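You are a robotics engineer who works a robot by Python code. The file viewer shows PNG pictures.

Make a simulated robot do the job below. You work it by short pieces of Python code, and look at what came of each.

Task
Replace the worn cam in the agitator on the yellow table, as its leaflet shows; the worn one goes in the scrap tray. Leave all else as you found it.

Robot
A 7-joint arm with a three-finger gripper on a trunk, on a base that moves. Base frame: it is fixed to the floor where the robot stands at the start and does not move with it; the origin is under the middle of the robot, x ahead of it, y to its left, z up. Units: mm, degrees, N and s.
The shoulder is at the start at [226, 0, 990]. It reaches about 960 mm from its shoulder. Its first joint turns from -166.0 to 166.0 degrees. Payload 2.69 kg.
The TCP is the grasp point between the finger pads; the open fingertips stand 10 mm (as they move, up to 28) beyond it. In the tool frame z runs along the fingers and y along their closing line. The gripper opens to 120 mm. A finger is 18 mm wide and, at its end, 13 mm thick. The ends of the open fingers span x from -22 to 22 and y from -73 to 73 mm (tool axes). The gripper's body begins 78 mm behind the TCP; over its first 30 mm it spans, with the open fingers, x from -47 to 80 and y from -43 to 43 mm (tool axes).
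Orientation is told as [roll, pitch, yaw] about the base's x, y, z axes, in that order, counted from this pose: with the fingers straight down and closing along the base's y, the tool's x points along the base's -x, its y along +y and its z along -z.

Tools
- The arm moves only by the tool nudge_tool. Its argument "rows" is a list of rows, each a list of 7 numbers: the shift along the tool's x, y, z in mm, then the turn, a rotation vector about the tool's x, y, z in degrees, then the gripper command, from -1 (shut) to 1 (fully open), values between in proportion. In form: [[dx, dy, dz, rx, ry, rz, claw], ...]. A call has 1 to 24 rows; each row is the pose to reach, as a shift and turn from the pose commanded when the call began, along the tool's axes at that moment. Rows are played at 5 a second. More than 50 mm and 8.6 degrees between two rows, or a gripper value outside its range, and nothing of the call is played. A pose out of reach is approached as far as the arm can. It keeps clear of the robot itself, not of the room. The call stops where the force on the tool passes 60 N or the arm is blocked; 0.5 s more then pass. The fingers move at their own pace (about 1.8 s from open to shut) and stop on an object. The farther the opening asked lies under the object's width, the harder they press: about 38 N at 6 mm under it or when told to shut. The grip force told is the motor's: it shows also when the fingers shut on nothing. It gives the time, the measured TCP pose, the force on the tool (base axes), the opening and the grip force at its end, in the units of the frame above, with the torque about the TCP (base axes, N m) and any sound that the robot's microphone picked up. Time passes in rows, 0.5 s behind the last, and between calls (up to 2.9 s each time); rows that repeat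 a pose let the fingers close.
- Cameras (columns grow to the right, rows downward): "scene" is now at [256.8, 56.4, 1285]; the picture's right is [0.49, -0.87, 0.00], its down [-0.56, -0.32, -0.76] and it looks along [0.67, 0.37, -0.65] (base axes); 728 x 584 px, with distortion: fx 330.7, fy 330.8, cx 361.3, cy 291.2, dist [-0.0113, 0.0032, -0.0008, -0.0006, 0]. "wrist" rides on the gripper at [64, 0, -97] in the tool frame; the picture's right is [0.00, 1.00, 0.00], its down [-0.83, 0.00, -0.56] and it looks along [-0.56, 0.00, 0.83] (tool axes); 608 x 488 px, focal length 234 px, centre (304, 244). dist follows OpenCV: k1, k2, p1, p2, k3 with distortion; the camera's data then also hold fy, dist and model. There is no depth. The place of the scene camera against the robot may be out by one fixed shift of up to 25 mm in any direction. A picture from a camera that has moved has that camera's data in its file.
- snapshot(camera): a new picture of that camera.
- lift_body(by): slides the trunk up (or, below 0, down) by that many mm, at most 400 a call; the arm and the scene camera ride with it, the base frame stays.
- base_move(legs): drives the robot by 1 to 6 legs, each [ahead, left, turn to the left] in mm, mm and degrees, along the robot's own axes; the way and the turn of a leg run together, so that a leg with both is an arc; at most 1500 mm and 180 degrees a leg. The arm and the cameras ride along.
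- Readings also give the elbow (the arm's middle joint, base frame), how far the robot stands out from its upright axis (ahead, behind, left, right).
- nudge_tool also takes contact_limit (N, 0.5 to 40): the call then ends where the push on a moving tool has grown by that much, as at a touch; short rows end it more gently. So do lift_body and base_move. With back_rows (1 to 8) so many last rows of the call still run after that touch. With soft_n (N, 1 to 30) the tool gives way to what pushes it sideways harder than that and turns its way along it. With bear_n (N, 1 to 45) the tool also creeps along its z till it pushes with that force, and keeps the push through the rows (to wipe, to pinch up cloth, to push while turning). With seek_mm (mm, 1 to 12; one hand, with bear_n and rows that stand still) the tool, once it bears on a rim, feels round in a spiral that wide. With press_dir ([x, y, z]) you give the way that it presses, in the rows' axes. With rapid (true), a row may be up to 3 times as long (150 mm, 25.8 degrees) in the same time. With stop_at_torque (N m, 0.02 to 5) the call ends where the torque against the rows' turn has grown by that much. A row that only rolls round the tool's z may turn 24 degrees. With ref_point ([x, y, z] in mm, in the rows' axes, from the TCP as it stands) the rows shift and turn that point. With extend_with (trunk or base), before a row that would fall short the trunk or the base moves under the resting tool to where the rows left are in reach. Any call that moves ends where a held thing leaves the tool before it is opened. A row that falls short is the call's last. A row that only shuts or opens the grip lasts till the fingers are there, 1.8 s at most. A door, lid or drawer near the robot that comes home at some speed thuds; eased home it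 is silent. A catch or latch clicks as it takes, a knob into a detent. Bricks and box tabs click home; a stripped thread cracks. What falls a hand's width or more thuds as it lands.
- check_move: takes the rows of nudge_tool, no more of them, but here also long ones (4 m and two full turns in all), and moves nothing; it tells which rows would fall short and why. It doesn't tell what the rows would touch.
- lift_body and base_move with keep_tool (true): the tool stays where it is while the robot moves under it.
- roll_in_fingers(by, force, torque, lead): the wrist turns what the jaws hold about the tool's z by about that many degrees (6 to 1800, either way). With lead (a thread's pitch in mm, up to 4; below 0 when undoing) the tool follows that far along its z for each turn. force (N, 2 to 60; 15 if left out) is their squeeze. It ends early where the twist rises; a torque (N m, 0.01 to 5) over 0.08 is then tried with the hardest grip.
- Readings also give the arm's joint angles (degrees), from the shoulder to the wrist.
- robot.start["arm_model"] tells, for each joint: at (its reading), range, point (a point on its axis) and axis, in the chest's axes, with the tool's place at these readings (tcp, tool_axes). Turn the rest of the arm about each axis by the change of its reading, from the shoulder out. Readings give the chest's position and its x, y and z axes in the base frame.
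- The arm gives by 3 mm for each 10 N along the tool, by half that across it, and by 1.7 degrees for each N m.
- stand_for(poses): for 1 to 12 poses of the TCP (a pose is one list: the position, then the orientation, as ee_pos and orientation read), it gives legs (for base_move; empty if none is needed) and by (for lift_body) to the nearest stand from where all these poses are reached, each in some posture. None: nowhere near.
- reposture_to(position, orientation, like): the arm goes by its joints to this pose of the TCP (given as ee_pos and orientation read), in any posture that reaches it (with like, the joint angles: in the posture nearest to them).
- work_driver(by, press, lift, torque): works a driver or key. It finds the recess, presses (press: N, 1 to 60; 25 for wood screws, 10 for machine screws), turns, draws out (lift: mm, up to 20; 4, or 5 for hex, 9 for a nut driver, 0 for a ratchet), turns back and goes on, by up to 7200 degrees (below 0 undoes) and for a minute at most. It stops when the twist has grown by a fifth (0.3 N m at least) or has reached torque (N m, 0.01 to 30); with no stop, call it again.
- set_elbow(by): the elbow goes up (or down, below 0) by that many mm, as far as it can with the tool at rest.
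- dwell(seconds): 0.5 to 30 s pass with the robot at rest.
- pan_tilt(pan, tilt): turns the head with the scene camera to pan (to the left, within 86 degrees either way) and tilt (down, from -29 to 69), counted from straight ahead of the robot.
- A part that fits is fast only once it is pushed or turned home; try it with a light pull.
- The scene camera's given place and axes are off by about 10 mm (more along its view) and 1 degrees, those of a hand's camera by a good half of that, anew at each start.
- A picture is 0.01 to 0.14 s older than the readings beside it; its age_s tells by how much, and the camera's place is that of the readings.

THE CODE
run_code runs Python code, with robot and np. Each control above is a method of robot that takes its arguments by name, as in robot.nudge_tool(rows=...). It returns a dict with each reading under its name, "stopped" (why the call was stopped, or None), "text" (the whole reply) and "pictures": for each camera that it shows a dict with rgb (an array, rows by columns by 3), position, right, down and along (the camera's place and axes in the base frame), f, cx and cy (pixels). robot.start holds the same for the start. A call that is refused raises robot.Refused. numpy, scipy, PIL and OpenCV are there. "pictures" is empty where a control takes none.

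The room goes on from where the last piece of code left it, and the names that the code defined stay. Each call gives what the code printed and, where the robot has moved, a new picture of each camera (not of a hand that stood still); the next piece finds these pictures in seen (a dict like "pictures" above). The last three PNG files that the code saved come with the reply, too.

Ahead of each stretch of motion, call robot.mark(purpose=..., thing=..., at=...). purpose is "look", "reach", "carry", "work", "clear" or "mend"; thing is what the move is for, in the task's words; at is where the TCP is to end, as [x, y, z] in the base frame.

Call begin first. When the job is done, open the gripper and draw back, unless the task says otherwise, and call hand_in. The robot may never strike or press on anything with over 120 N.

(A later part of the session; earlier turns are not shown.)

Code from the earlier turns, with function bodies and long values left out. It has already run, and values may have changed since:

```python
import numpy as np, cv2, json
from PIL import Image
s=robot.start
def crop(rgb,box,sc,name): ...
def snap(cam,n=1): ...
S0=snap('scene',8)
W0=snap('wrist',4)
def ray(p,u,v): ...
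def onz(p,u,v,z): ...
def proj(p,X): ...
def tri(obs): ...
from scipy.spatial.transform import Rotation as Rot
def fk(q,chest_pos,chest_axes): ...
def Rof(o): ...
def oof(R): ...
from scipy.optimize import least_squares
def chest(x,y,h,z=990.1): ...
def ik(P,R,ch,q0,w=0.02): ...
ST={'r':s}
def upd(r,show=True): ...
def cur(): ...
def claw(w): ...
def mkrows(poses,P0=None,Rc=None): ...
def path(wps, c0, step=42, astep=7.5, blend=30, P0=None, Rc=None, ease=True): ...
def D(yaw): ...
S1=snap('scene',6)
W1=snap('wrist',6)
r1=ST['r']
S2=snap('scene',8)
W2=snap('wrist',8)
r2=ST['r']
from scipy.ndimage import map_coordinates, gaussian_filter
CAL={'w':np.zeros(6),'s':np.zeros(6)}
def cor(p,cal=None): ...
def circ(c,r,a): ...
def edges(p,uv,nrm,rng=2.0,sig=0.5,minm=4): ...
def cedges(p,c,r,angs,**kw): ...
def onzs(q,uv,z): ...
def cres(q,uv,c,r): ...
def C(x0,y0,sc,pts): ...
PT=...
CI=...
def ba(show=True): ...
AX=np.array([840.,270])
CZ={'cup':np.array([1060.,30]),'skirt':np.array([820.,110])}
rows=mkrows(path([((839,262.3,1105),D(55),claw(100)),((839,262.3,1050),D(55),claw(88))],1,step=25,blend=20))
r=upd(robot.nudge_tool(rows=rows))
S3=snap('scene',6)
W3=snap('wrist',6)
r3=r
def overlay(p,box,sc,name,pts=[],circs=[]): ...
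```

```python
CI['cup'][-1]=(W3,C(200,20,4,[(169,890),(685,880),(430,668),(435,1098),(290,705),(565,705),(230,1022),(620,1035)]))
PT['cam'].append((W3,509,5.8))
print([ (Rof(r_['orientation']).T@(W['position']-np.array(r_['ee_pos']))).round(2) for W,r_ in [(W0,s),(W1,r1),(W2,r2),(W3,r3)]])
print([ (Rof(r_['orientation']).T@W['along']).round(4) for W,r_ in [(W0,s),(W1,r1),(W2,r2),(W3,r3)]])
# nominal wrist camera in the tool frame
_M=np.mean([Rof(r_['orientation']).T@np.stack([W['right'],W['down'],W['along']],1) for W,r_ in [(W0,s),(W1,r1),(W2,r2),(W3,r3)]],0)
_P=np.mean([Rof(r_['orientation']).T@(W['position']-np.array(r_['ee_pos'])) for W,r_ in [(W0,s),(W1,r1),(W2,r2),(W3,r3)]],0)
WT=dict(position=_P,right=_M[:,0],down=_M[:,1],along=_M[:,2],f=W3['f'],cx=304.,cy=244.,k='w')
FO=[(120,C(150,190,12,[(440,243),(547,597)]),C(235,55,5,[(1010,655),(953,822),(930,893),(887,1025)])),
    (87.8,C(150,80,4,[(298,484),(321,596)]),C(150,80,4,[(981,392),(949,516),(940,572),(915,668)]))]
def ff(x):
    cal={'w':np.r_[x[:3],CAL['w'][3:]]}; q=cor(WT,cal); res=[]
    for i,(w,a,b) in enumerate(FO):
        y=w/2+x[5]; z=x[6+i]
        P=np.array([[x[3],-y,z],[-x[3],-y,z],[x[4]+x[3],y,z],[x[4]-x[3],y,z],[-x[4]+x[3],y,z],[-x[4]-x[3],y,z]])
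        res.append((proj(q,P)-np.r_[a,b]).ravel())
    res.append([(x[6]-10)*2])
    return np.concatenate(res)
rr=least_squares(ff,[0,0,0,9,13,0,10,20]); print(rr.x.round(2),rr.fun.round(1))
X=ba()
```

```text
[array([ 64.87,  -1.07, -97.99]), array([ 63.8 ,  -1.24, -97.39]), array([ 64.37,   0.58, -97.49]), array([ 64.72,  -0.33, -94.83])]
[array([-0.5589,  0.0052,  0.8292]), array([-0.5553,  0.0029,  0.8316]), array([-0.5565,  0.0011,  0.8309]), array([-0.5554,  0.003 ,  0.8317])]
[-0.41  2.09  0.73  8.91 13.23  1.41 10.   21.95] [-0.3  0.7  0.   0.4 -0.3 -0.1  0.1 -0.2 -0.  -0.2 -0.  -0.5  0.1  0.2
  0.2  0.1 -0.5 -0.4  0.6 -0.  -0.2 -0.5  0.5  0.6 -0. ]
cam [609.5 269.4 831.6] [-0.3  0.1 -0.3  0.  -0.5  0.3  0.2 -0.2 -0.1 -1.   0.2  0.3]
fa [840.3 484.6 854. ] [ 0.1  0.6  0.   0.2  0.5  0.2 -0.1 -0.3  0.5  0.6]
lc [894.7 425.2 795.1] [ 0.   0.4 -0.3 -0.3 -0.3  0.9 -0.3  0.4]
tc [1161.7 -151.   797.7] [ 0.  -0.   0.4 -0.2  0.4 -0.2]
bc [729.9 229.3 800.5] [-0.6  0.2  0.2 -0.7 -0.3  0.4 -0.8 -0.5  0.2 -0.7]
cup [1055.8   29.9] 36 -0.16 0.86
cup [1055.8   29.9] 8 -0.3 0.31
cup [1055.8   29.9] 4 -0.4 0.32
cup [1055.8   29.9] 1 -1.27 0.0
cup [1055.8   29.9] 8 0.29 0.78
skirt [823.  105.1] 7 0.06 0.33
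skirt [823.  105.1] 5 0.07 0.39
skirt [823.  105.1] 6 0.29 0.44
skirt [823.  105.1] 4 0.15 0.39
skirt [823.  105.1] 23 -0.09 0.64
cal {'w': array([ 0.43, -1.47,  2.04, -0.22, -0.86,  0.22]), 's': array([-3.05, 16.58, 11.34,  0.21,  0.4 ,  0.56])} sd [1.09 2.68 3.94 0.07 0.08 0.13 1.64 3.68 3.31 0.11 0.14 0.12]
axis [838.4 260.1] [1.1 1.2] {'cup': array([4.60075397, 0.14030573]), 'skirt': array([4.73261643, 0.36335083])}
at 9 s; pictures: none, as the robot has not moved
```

```python
def cor(p,cal=None,d=None):
    cal=cal or CAL
    k=p.get('k') or ('s' if 'dist' in p else 'w')
    c=cal[k]+(p.get('d',0) if d is None else d); M=np.stack([p['right'],p['down'],p['along']],1)
    U,_,Vt=np.linalg.svd(M); M=U@Vt
    M2=M@Rot.from_rotvec(np.radians(c[3:6])).as_matrix()
    q=dict(p); q['position']=np.array(p['position'])+M@c[:3]; q['right'],q['down'],q['along']=M2.T
    return q
WT=dict(position=np.array([64.3,0,-97.3]),right=np.array([0,1.,0]),down=np.array([-.8306,0,-.5568]),along=np.array([-.5568,0,.8306]),f=W3['f'],cx=304.,cy=244.,k='w')
FP=np.array([8.9,13.2,1.4]); FZ={}
def ba(show=True):
    names=list(PT); cn=list(CI); pics=[]
    for L in list(PT.values())+list(CI.values()):
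        for o in L:
            if not any(o[0] is p for p in pics): pics.append(o[0])
    idx={id(p):i for i,p in enumerate(pics)}
    x0=np.r_[CAL['w'],CAL['s'],np.concatenate([tri([(cor(p),u,v) for p,u,v in PT[n]])[0] for n in names]),AX,np.concatenate([CZ[n] for n in cn]),FP,[FZ.get(w,20) for w,_,_ in FO],np.zeros(6*len(pics))]
    def un(x):
        cal={'w':x[:6],'s':x[6:12]}; o=12+3*len(names); o2=o+2+2*len(cn)
        return cal,{n:x[12+3*i:15+3*i] for i,n in enumerate(names)},x[o:o+2],{n:x[o+2+2*i:o+4+2*i] for i,n in enumerate(cn)},x[o2:o2+3],x[o2+3:o2+3+len(FO)],x[o2+3+len(FO):].reshape(-1,6)
    def f(x,det=False):
        cal,X,ax,cz,fp,fz,dd=un(x); res=[cal['w']/[4,4,5,.5,.5,.5],cal['s']/[15,15,15,1,1,1],(dd/[.7,.7,.7,.12,.12,.12]).ravel()]
        Q=[cor(p,cal,dd[i]) for i,p in enumerate(pics)]; cc=lambda p:Q[idx[id(p)]]
        for n in names:
            e=np.concatenate([(proj(cc(p),X[n])[0]-[u,v]) for p,u,v in PT[n]]); res.append(e/.35)
            if det: print(n,X[n].round(1),abs(e).max().round(1))
        for n in cn:
            es=[]
            for p,uv in CI[n]:
                e=cres(cc(p),uv,[ax[0],ax[1],cz[n][0]],cz[n][1]); res.append(e/.35*min(1,np.sqrt(8/len(e)))); es.append(np.sqrt((e**2).mean()).round(2))
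            if det: print(n,cz[n].round(1),np.array(es))
        q=cor(WT,cal)
        for i,(w,a,b) in enumerate(FO):
            y=w/2+fp[2]; z=fz[i]
            P=np.array([[fp[0],-y,z],[-fp[0],-y,z],[fp[1]+fp[0],y,z],[fp[1]-fp[0],y,z],[-fp[1]+fp[0],y,z],[-fp[1]-fp[0],y,z]])
            res.append((proj(q,P)-np.r_[a,b]).ravel()/.4)
        res.append([(fz[0]-10)/1.0,(fp[0]+fp[1]-22)/.4])
        return np.concatenate(res)
    r=least_squares(f,x0,loss='soft_l1',f_scale=2,max_nfev=25)
    cal,X,ax,cz,fp,fz,dd=un(r.x); CAL.update(cal); AX[:]=ax; CZ.update(cz); FP[:]=fp
    for (w,_,_),z in zip(FO,fz): FZ[w]=z
    for p,d in zip(pics,dd): p['d']=d
    sd=np.sqrt(np.diag(np.linalg.inv(r.jac.T@r.jac)))
    if show: f(r.x,True); print('cal',{k:v.round(2) for k,v in cal.items()},'sd',sd[:12].round(2)); print('axis',ax.round(1),un(sd)[2].round(1),'fing',fp.round(1),fz.round(1))
    return X
X=ba()
def tool_circle(uv,r=None,z=None,x0=(0,0,0,20)):
    q=cor(WT)
    def f(x):
        e=[cres(q,uv,x[:3],x[3])]
        if r is not None: e.append([(x[3]-r)*20])
        if z is not None: e.append([(x[2]-z)*20])
        return np.concatenate(e)
    o=least_squares(f,x0,loss='soft_l1'); return o.x.round(2),o.fun.std().round(2)
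print(tool_circle(CI['cup'][-1][1],r=CZ['cup'][1],x0=(0,0,-8,30)))
print(robot.snapshot(camera='wrist')['text'])
```

```text
cam [611.3 270.9 835.2] 0.4
fa [839.3 487.2 859.2] 0.1
lc [895.4 429.3 798.9] 0.6
tc [1169.2 -144.8  801.7] 0.4
bc [731.4 231.7 804.7] 0.6
cup [1058.2   30.2] [0.25 0.36 0.34 0.05 0.63]
skirt [827.1 104.7] [0.34 0.4  0.48 0.37 0.41]
cal {'w': array([-0.48,  1.99,  1.16, -0.52, -0.44, -0.26]), 's': array([-1.33, 14.16, 12.08,  0.37,  0.13,  0.23])} sd [0.24 0.59 1.29 0.1  0.09 0.06 1.46 1.74 1.76 0.15 0.14 0.12]
axis [839.9 263.7] [0.8 0.8] fing [ 8.9 13.2  1.3] [10.  21.8]
(array([-2.420e+00,  2.000e-02, -7.780e+00,  3.022e+01]), np.float64(0.56))
taken
at 9 s; pictures: none, as the robot has not moved
```

```python
CMD={'P':np.array([839,262.3,1050.]),'R':D(55),'c':claw(88)}
LOG=[]
def play(poses,show=True,**kw):
    rows=mkrows(poses,CMD['P'],CMD['R'])
    r=robot.nudge_tool(rows=rows,**kw); upd(r,False)
    if r['stopped'] or any(k in kw for k in ('soft_n','bear_n')):
        CMD['P'],CMD['R']=cur(); CMD['c']=poses[-1][2]
    else:
        CMD['P'],CMD['R'],CMD['c']=np.array(poses[-1][0],float),poses[-1][1],poses[-1][2]
    LOG.append((CMD['P'].copy(),r))
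    if show: brief(r)
    return r
def brief(r):
    skip=('elbow','trunk','robot x','stands','chest','head')
    print('\n'.join(l for l in r['text'].split('\n') if not l.startswith(skip))); print('cmd',CMD['P'].round(1),oof(CMD['R']).round(1),'stopped',r['stopped']); print()
def plan(wps,**kw): return path(wps,CMD['c'],P0=CMD['P'],Rc=CMD['R'],**kw)
def chk(poses): 
    t=robot.check_move(rows=mkrows(poses,CMD['P'],CMD['R']))['text']; print(len(poses),t); return t
P=CMD['P']+CMD['R']@[-2.3,0,0]
robot.mark(purpose='reach',thing='cup',at=P.tolist())
r=play([(P,D(55),claw(74)),(P,D(55),claw(50))])
print({k:v for k,v in r.items() if k not in('text','pictures')}.keys())
```

```text
t: 10.1
ee_pos: [840.4, 263.4, 1050.6]
orientation: [0.1, -0.3, 54.7]
wrist_force: [2.1, -0.4, 0.4]
ft_torque: [-0.03, -0.11, -0.04]
width: 59.5
grasp_force: 30.9
joint angles: [-74.4, 109.8, 65.8, 104.7, 63.9, 106.6, 121.6]
joints allow a turn about the tool's z of: [50.0, -30.0]
cmd [ 840.3  264.2 1050. ] [ 0.  0. 55.] stopped None

dict_keys(['stopped', 't', 'ee_pos', 'orientation', 'wrist_force', 'ft_torque', 'width', 'grasp_force', 'joint angles', 'elbow', "joints allow a turn about the tool's z of", 'trunk travel left (down, up)', 'robot x, y, heading', 'stands out', 'chest position', 'chest axes', 'head pan, tilt'])
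at 10 s; pictures: scene, wrist
```

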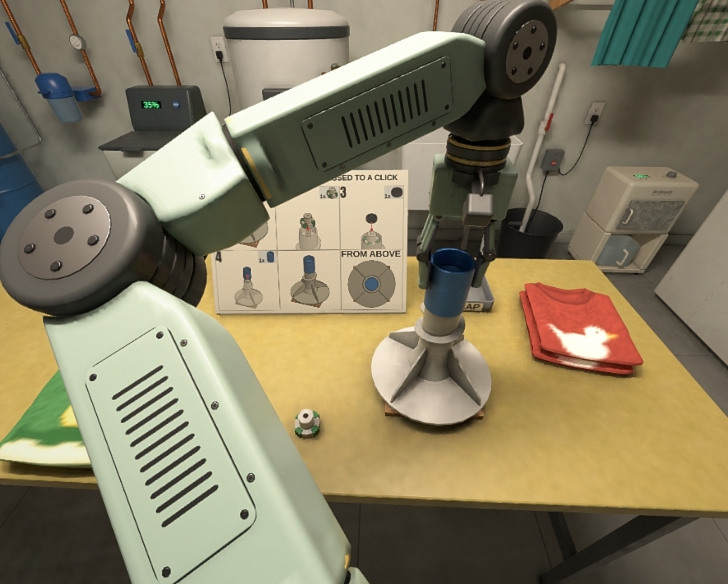

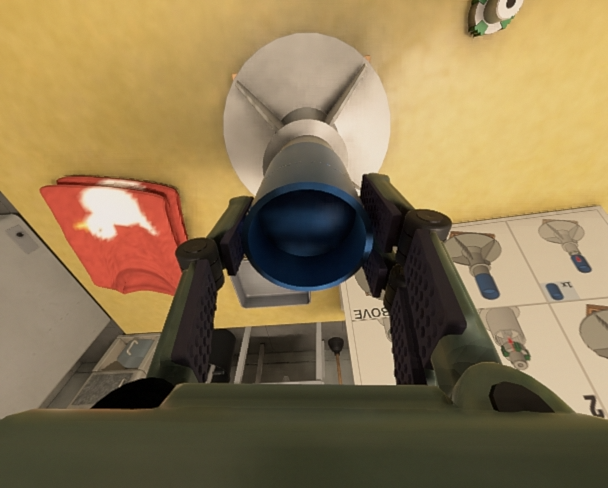

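```python
S4=snap('scene',6); W4=snap('wrist',6); r4=ST['r']; PCUP=CMD['P'].copy()
robot.mark(purpose='work',thing='cup',at=(PCUP+[0,0,16]).tolist())
r=play([(PCUP+[0,0,dz],D(55),claw(48)) for dz in (1,3,5.5,8,10.5,13,16)])
crop(r['pictures']['scene']['rgb'],(360,230,520,440),6,'a.png')
```

```text
t: 11.8
ee_pos: [839.8, 264.6, 1066.5]
orientation: [0.1, -0.3, 54.9]
wrist_force: [-0.5, -0.8, 0.2]
ft_torque: [0.0, -0.01, 0.02]
width: 59.5
grasp_force: 31.2
joint angles: [-74.3, 111.4, 65.2, 103.0, 62.6, 107.4, 122.2]
joints allow a turn about the tool's z of: [50.0, -30.0]
heard: pop
cmd [ 840.3  264.2 1066. ] [ 0.  0. 55.] stopped None

Traceback (most recent call last):
  File "code17", line 5, in <module>
    crop(r['pictures']['scene']['rgb'],(360,230,520,440),6,'a.png')
         ~~~~~~~~~~~~~^^^^^^^^^
KeyError: 'scene'
at 12 s; pictures: scene, wrist
```

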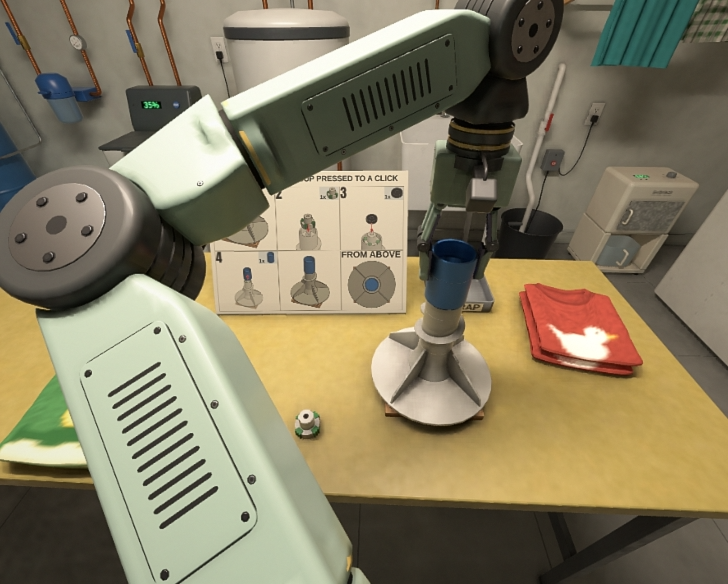

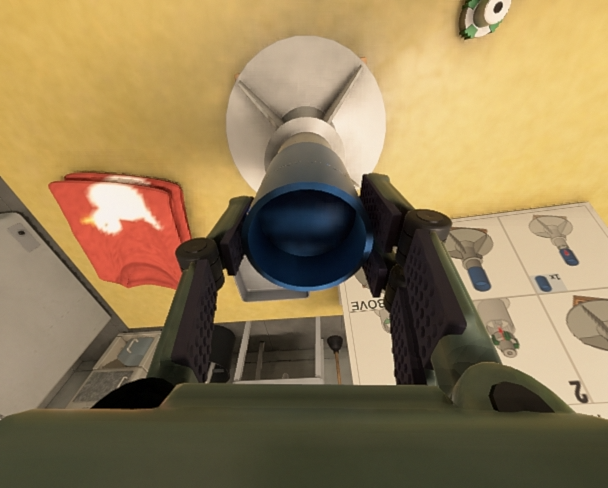

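```python
S5=snap('scene',6); W5=snap('wrist',6); r5=ST['r']
def zfit(p,uv,r,ax=None,z0=970):
    ax=AX if ax is None else ax; q=cor(p)
    o=least_squares(lambda x:cres(q,np.atleast_2d(uv),[ax[0],ax[1],x[0]],r),[z0]); return o.x[0].round(1)
print('cup bottom',zfit(S2,C(280,235,6,[(1010,492),(930,478)]),30.2),zfit(W2,C(235,55,5,[(425,695)]),30.2))
print('seam',zfit(S2,C(280,235,6,[(1030,345)]),30.2,z0=1020))
NN=np.array([.483,.876,0]); TT=np.array([.876,-.483,0])
def nt(n,t,z): return NN*n+TT*t+np.array([0,0,z])
pc=nt(700,375,802); pn=nt(625,440,802); print(pc,pn)
overlay(S5,(180,230,540,470),4,'a.png',[],[(pc,30),(pn,16),([*AX,972],30.2)])
crop(S5['rgb'],(400,230,500,350),9,'b.png')
```

```text
cup bottom 983.4 982.9
seam 1028.6
[666.6   432.075 802.   ] [687.315 334.98  802.   ]
at 12 s; pictures: a.png, b.png
```

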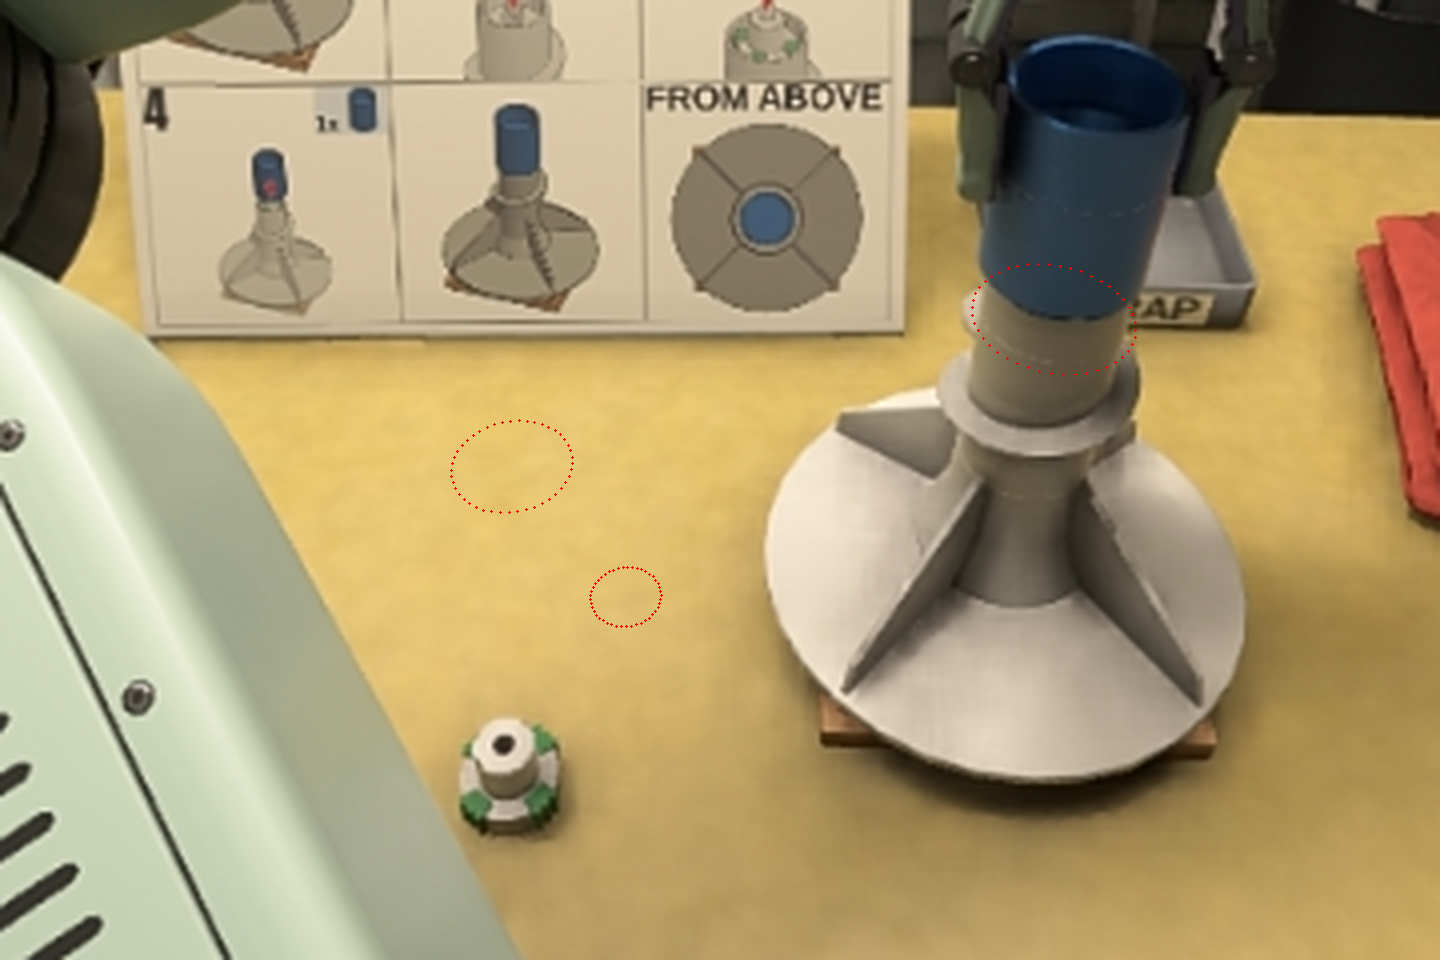

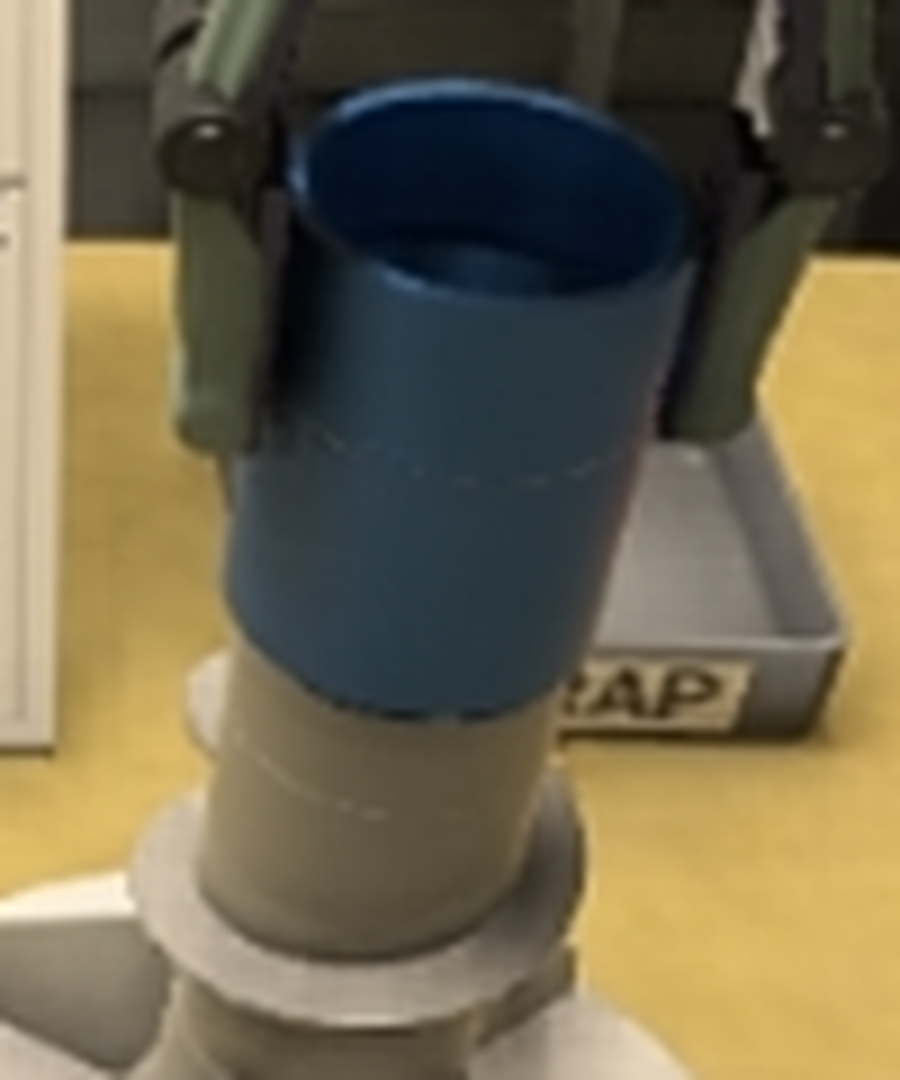

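```python
pc=nt(705,345,802); pn=nt(640,440,802)
g=claw(48)
ps=plan([(PCUP+[0,0,68],D(55),g),((PCUP[0]*.55+pc[0]*.45,PCUP[1]*.55+pc[1]*.45,1105),D(63),g),((pc[0],pc[1],960),D(75),g),((pc[0],pc[1],882),D(75),g)],step=36,blend=16)
print(np.array([p[0] for p in ps]).round())
t=chk(ps)
if 'every row' in t:
    robot.mark(purpose='carry',thing='cup',at=[pc[0],pc[1],869])
    r=play(ps)
    S6=snap('scene',6); W6=snap('wrist',4); r6=r
    crop(S6['rgb'],(400,230,500,350),9,'a.png')
```

```text
[[ 840.  264. 1080.]
 [ 840.  265. 1107.]
 [ 822.  281. 1115.]
 [ 797.  305. 1112.]
 [ 772.  329. 1108.]
 [ 748.  351. 1100.]
 [ 730.  369. 1076.]
 [ 711.  386. 1052.]
 [ 693.  403. 1027.]
 [ 675.  420. 1003.]
 [ 657.  438.  979.]
 [ 643.  450.  952.]
 [ 643.  451.  917.]
 [ 643.  451.  892.]
 [ 643.  451.  882.]]
15 every row is in reach
t: 15.2
ee_pos: [644.2, 451.7, 882.2]
orientation: [-0.2, -0.1, 74.8]
wrist_force: [-0.2, -0.5, -1.3]
ft_torque: [0.03, 0.01, -0.05]
width: 59.5
grasp_force: 31.2
joint angles: [-96.7, 98.6, 85.5, 95.8, 80.8, 93.5, 140.3]
joints allow a turn about the tool's z of: [30.0, -210.0]
cmd [642.7 450.9 882. ] [ 0.  0. 75.] stopped None
at 15 s; pictures: scene, wrist, a.png
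```

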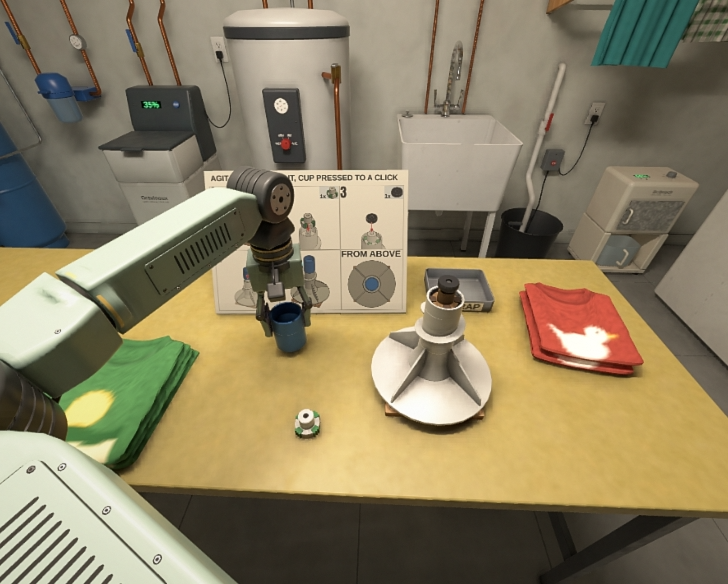

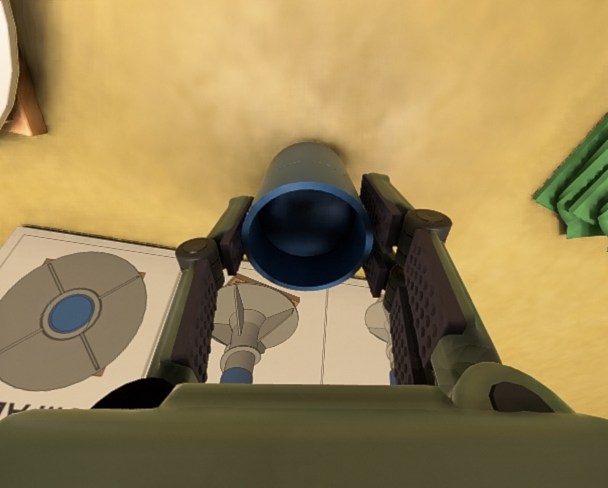

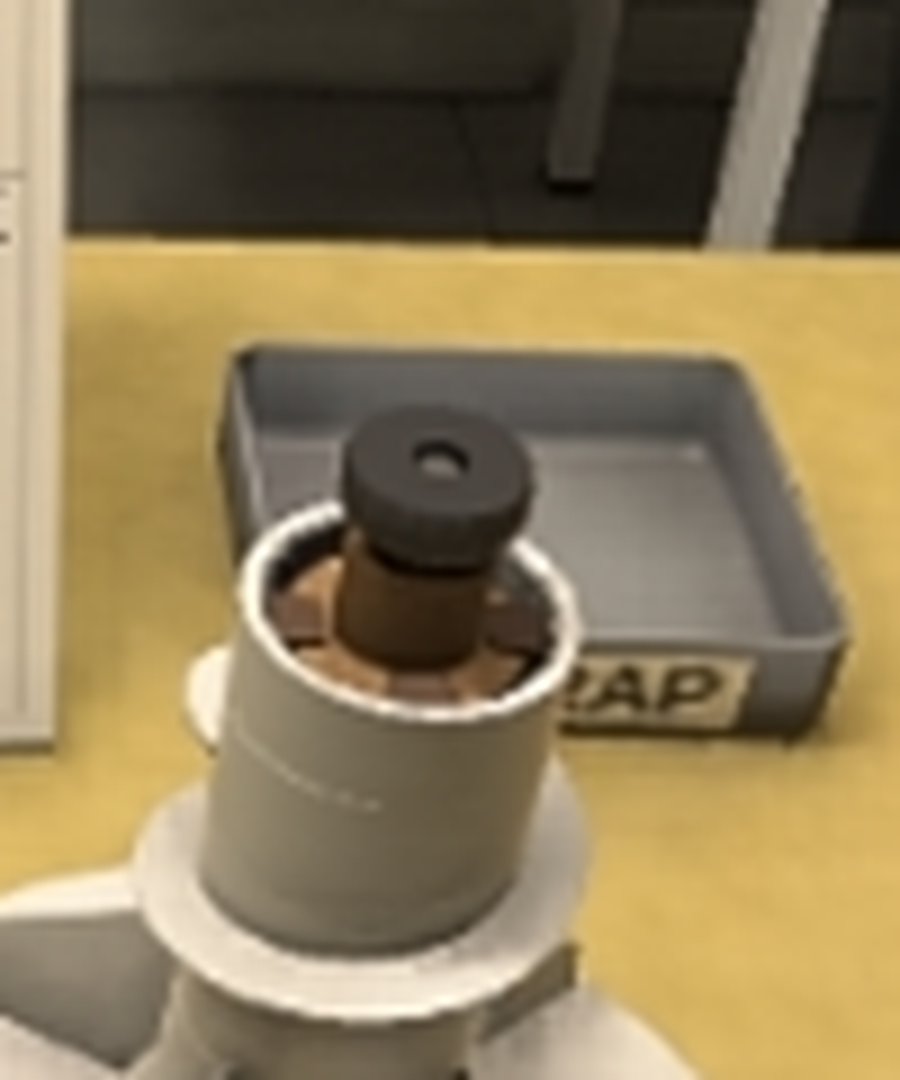

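```python
r=play([(np.array([pc[0],pc[1],z]),D(75),g) for z in (878,874,871,869,867,865,863,861)],contact_limit=3)
S6['k']='s';W6['k']='w'
q=cor(S6)
def cfit(p,uv,ax=None,x0=(1000,20)):
    ax=AX if ax is None else ax; q=cor(p)
    o=least_squares(lambda x:cres(q,np.atleast_2d(uv),[ax[0],ax[1],x[0]],x[1]),x0); return o.x.round(1),o.fun.std().round(2)
print('rim',cfit(S6,C(400,230,9,[(240,588),(583,630),(430,722),(300,678),(540,690),(300,512),(550,565)]),x0=(998,27)))
print('nut top',cfit(S6,C(400,230,9,[(343,458),(532,475),(440,403),(435,522)]),x0=(1025,14)))
print('nut bottom',zfit(S6,C(400,230,9,[(428,570)]),14,z0=1015))
print('tray',[onz(q,*uv,829).round() for uv in C(400,230,9,[(236,345),(735,358),(846,640)])],onz(q,*C(400,230,9,[(805,738)])[0],802).round())
```

```text
t: 17.2
ee_pos: [643.0, 451.7, 867.0]
orientation: [-0.1, -0.1, 74.8]
wrist_force: [0.2, 0.8, 0.1]
ft_torque: [0.01, 0.04, -0.01]
width: 59.5
grasp_force: 31.4
joint angles: [-96.8, 97.7, 86.6, 96.3, 81.9, 92.5, 140.1]
joints allow a turn about the tool's z of: [30.0, -240.0]
stopped in row 7: the force on the tool changed by as much as was asked; the commanded pose now lies on the row's line, as far along as the tool got
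cmd [643.  451.7 867. ] [-0.1 -0.1 74.8] stopped stopped in row 7: the force on the tool changed by as much as was asked; the commanded pose now lies on the row's line, as far along as the tool got

rim (array([994.2,  27. ]), np.float64(0.34))
nut top (array([1023.3,   14.6]), np.float64(0.47))
nut bottom 1013.1
tray [array([1006.,  516.,  829.]), array([1125.,  451.,  829.]), array([1069.,  349.,  829.])] [1061.  346.  802.]
at 17 s; pictures: scene, wrist
```

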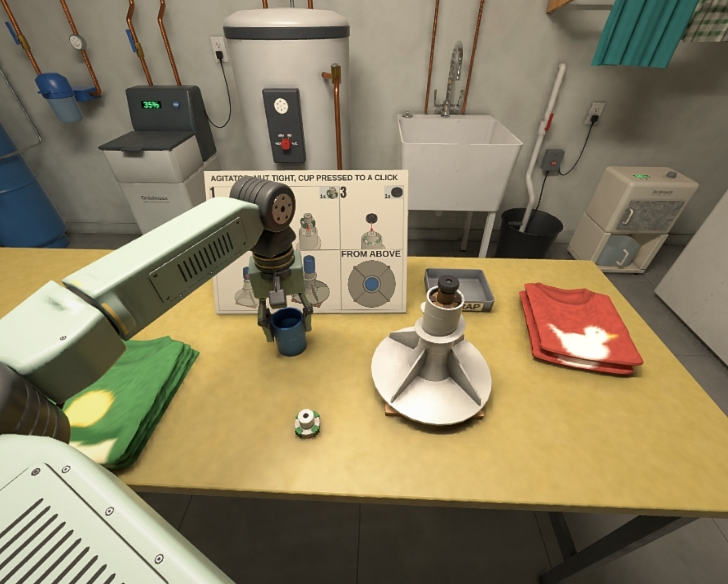

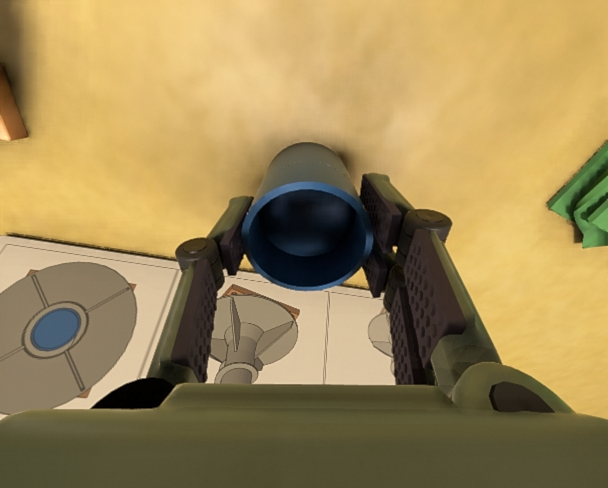

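```python
PCUPPARK=CMD['P'].copy(); RCUPPARK=CMD['R'].copy()
robot.mark(purpose='clear',thing='cup',at=(PCUPPARK+[0,0,60]).tolist())
r=play([(PCUPPARK,RCUPPARK,claw(80))],show=False); brief(r)
A=np.array([840.3,264.2,0])
ps=plan([(PCUPPARK+[0,0,75],D(75),claw(80)),((750,350,1080),D(65),claw(62)),(A+[0,0,1080],D(55),claw(50)),(A+[0,0,1040],D(55),claw(50))],step=38,blend=22)
print(np.array([p[0] for p in ps]).round())
t=chk(ps)
if 'every row' in t:
    robot.mark(purpose='reach',thing='nut',at=(A+[0,0,1040]).tolist())
    r=play(ps)
    S7=snap('scene',6); W7=snap('wrist',8); r7=r
    crop(S7['rgb'],(400,230,500,350),9,'a.png')
    crop(W7['rgb'],(230,120,390,280),8,'b.png')
```

```text
t: 17.8
ee_pos: [642.9, 451.7, 867.0]
orientation: [-0.1, -0.1, 74.8]
wrist_force: [0.2, -0.3, -0.3]
mean force: [0.01, -0.24, 0.64]
ft_torque: [0.03, -0.01, -0.03]
width: 80.2
grasp_force: 0.1
joint angles: [-96.8, 97.7, 86.6, 96.3, 81.9, 92.4, 140.1]
joints allow a turn about the tool's z of: [30.0, -240.0]
cmd [643.  451.7 867. ] [-0.1 -0.1 74.8] stopped None

[[ 643.  452.  881.]
 [ 643.  452.  910.]
 [ 647.  448.  944.]
 [ 665.  431.  970.]
 [ 684.  413.  995.]
 [ 703.  395. 1019.]
 [ 722.  376. 1044.]
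 [ 741.  358. 1069.]
 [ 764.  336. 1080.]
 [ 791.  311. 1080.]
 [ 817.  287. 1080.]
 [ 838.  266. 1073.]
 [ 840.  264. 1051.]
 [ 840.  264. 1040.]]
14 every row is in reach
t: 20.9
ee_pos: [840.4, 264.9, 1040.5]
orientation: [0.3, 0.0, 55.1]
wrist_force: [0.4, 0.3, 0.2]
ft_torque: [0.01, 0.03, 0.0]
width: 49.7
grasp_force: 0.1
joint angles: [-75.7, 112.2, 68.7, 105.4, 62.4, 103.1, 122.6]
joints allow a turn about the tool's z of: [50.0, -20.0]
cmd [ 840.3  264.2 1040. ] [ 0.  0. 55.] stopped None
at 21 s; pictures: scene, wrist, a.png, b.png
```

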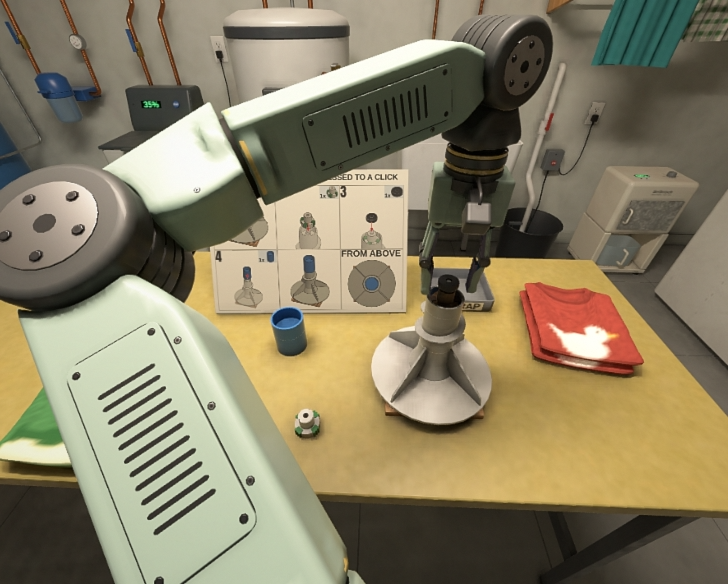

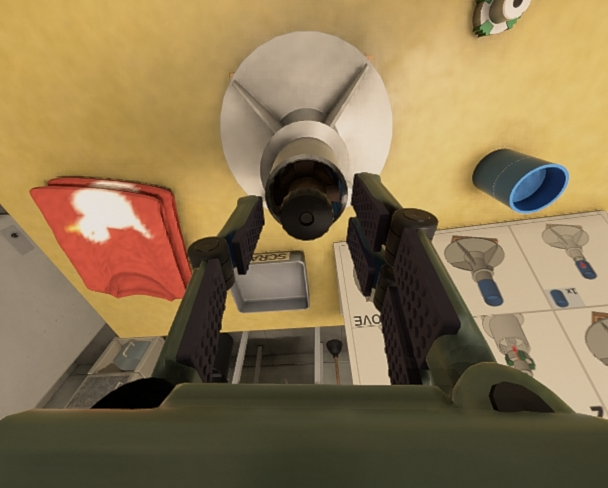

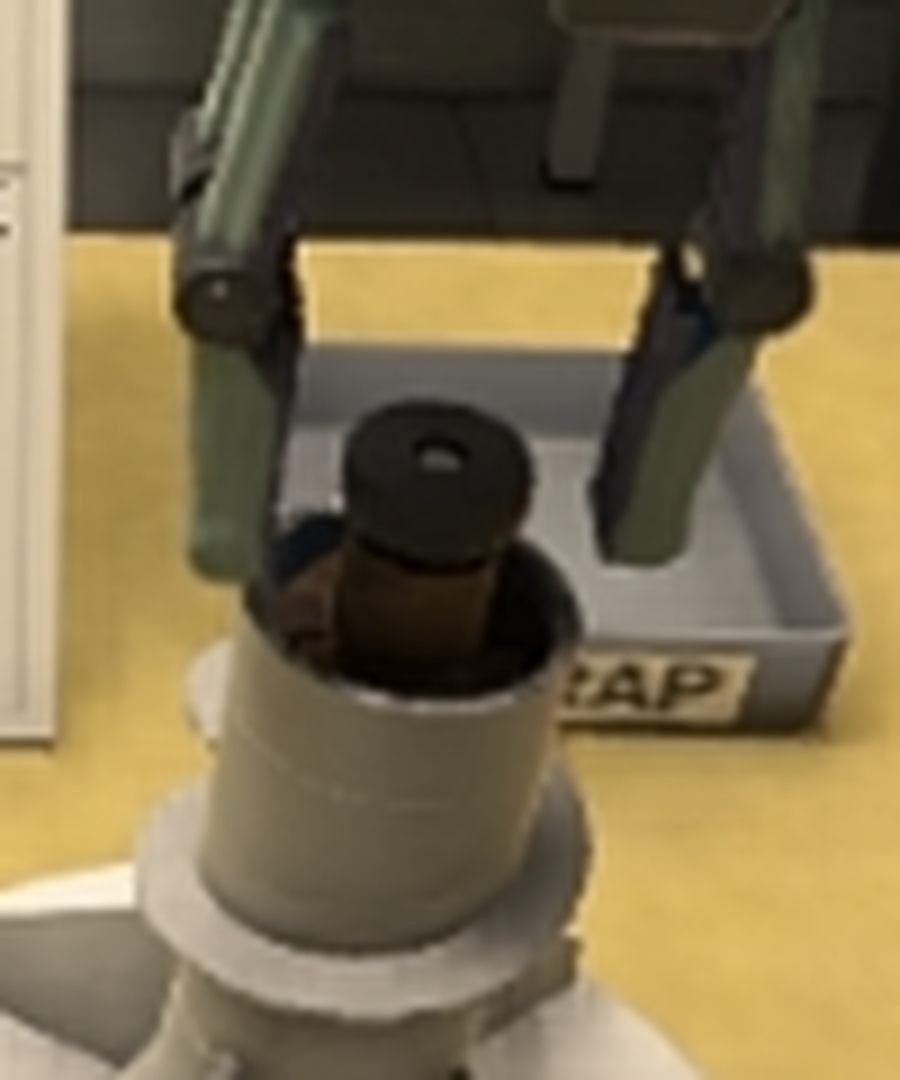

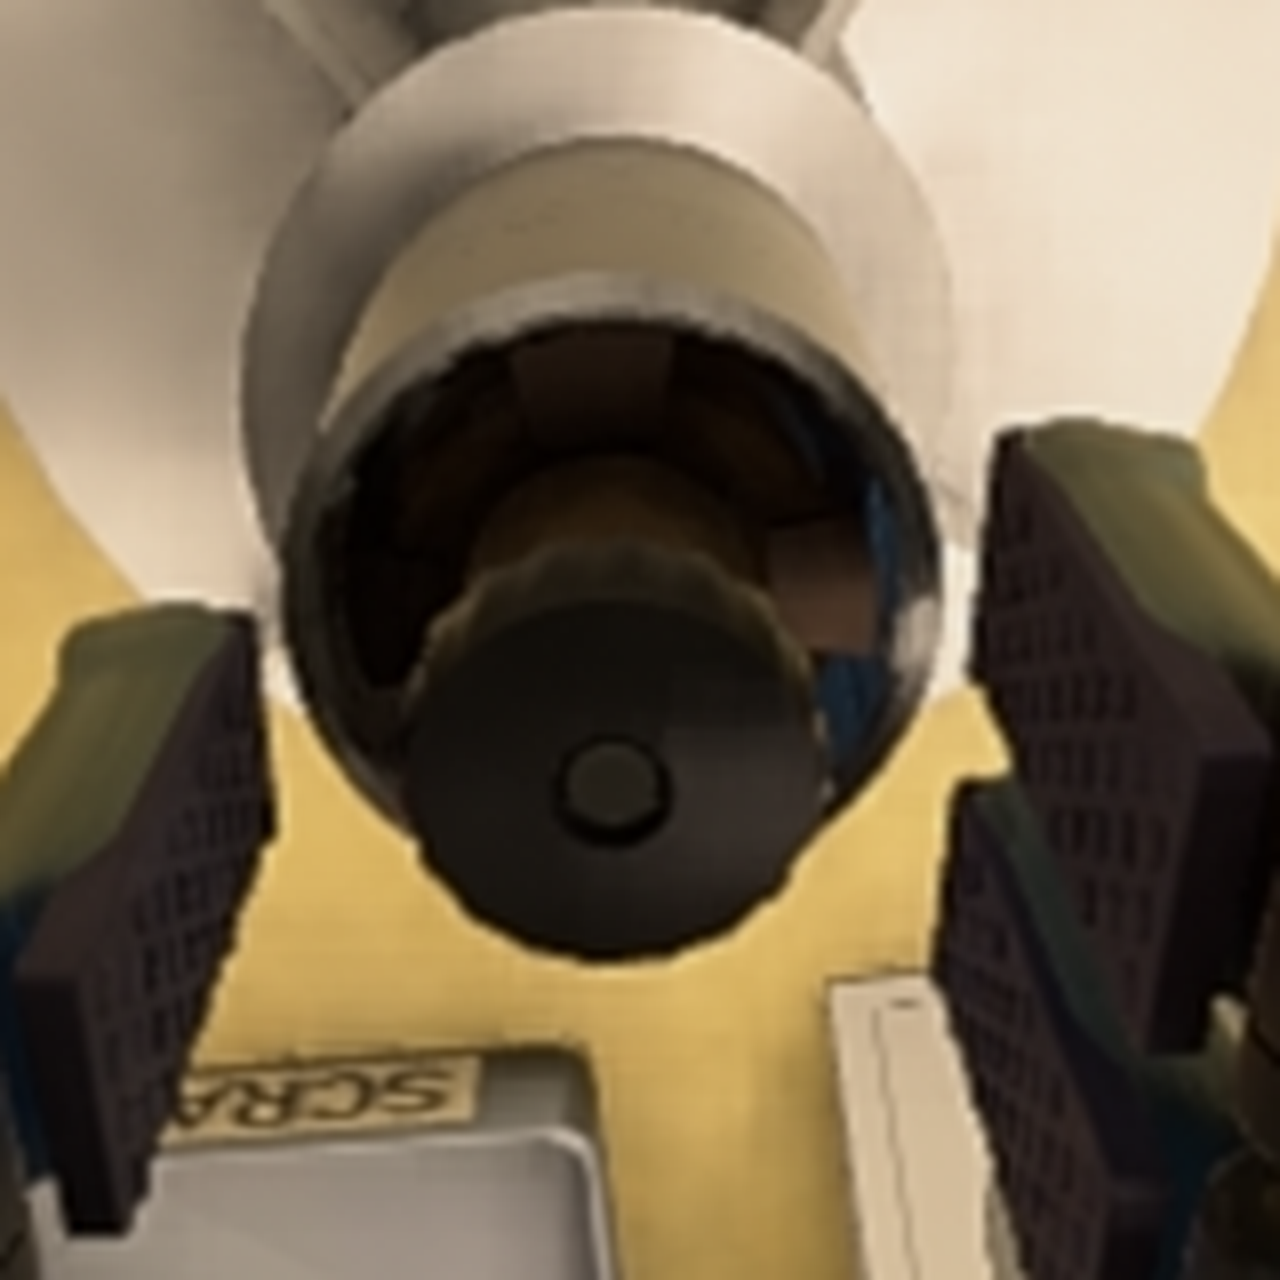

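```python
S7['k']='s';W7['k']='w'
FO.append((49.7,C(230,120,8,[(255,615),(276,830)]),C(230,120,8,[(997,435),(972,675),(953,785),(930,975)])))
CI['rim']=[(S6,C(400,230,9,[(240,588),(583,630),(430,722),(300,678),(540,690),(300,512),(550,565)])),
           (W7,C(230,120,8,[(280,580),(943,590),(610,270),(420,335),(810,335),(335,745),(880,760)]))]; CZ['rim']=np.array([994.,27])
CI['nut']=[(S6,C(400,230,9,[(343,458),(532,475),(440,403)])),(W7,C(230,120,8,[(612,964),(460,905),(765,900),(610,597),(402,775),(822,775)]))]; CZ['nut']=np.array([1023.,15])
CI['hole']=[(W7,C(230,120,8,[(555,790),(671,790),(612,734),(612,846)])),(S6,C(400,230,9,[(413,456),(468,461),(440,439),(440,479)]))]; CZ['hole']=np.array([1023.,4])
CI['skirt'].append((W7,cedges(W7,[*AX,CZ['skirt'][0]],CZ['skirt'][1],np.arange(120,350,10),rng=2.5,minm=10)))
X=ba()
print(tool_circle(CI['nut'][-1][1],r=CZ['nut'][1],x0=(0,0,17,15)),tool_circle(CI['hole'][0][1],z=17,x0=(0,0,17,4)),tool_circle(CI['rim'][1][1],r=CZ['rim'][1],x0=(0,0,46,27)))
print(robot.check_move(rows=[[0,0,0,0,0,a,claw(50)] for a in (-20,-40,-60,-90,-120)])['text'])
```

```text
cam [611.9 271.5 833.4] 0.4
fa [840.1 488.3 857.4] 0.1
lc [896.3 430.4 796.9] 0.6
tc [1171.  -144.3  799.5] 0.4
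bc [732.1 232.3 802.8] 0.6
cup [1056.6   30.3] [0.26 0.35 0.33 0.03 0.63]
skirt [825.3 104.8] [0.35 0.4  0.49 0.37 0.41 0.22]
rim [990.7  27. ] [0.29 0.34]
nut [1021.2   14.3] [0.31 0.27]
hole [1021.2    4.2] [0.32 0.33]
cal {'w': array([-0.48,  1.94,  2.71, -0.52, -0.43, -0.28]), 's': array([-0.81, 14.95, 13.22,  0.34,  0.09,  0.23])} sd [0.2  0.59 0.94 0.09 0.07 0.06 1.37 1.66 1.55 0.14 0.14 0.12]
axis [840.8 264.4] [0.6 0.6] fing [ 8.7 13.   0.6] [ 9.9 21.4 27.5]
(array([-0.26, -0.19, 18.33, 14.3 ]), np.float64(0.22)) (array([ 0.45, -0.07, 17.  ,  4.11]), np.float64(0.27)) (array([-0.25, -0.13, 49.24, 27.  ]), np.float64(0.28))
every row is in reach
at 21 s; pictures: scene, wrist
```

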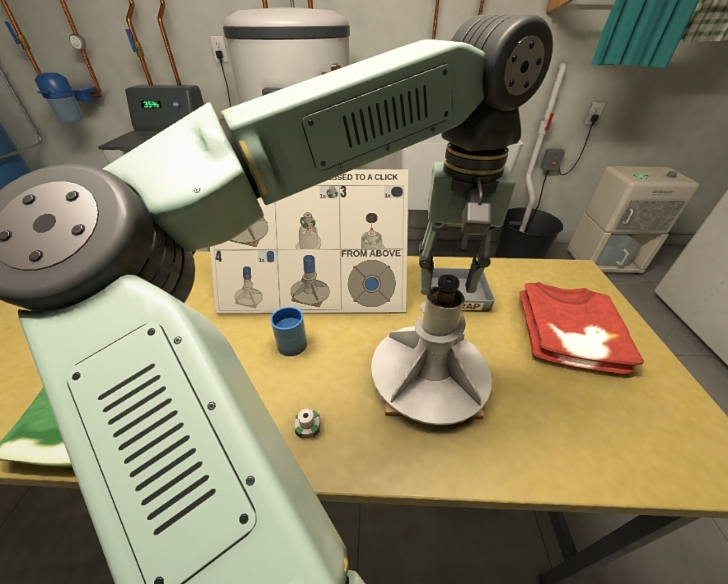

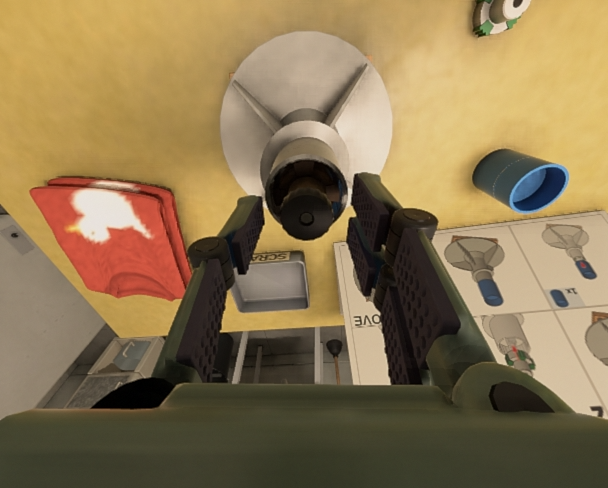

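```python
robot.mark(purpose='work',thing='nut',at=(A+[0,0,1042]).tolist())
r=upd(robot.roll_in_fingers(by=-360,force=30,torque=1.0,lead=-1.25))
CMD['P'],CMD['R']=cur(); CMD['c']=claw(r['width'])
S8=snap('scene',6); W8=snap('wrist',8); r8=r
crop(S8['rgb'],(400,230,500,350),9,'a.png')
crop(W8['rgb'],(230,120,390,280),8,'b.png')
```

```text
t: 84.2
ee_pos: [841.8, 264.1, 1040.7]
orientation: [-0.2, -0.2, 55.2]
wrist_force: [0.9, 0.0, 0.0]
mean force: [-0.1, 0.17, -0.08]
ft_torque: [0.0, 0.0, -0.04]
width: 42.5
grasp_force: 0.0
joint angles: [-73.3, 106.2, 64.7, 105.6, 66.4, 108.4, 119.8]
elbow: [497.7, 261.7, 1149.5]
trunk travel left (down, up): [-610.0, 3.0]
robot x, y, heading: [393.1, -202.0, 34.8]
stands out: [685.0, 306.0, 389.0, 306.0]
chest position: [496.2, -129.7, 1033.1]
chest axes: [[0.8213, 0.5705, 0.0], [-0.5705, 0.8213, 0.0], [0.0, 0.0, 1.0]]
head pan, tilt: [29.2, 40.2]
fingers rolled: -210.0
strokes: 7
at 84 s; pictures: scene, wrist, a.png, b.png
```

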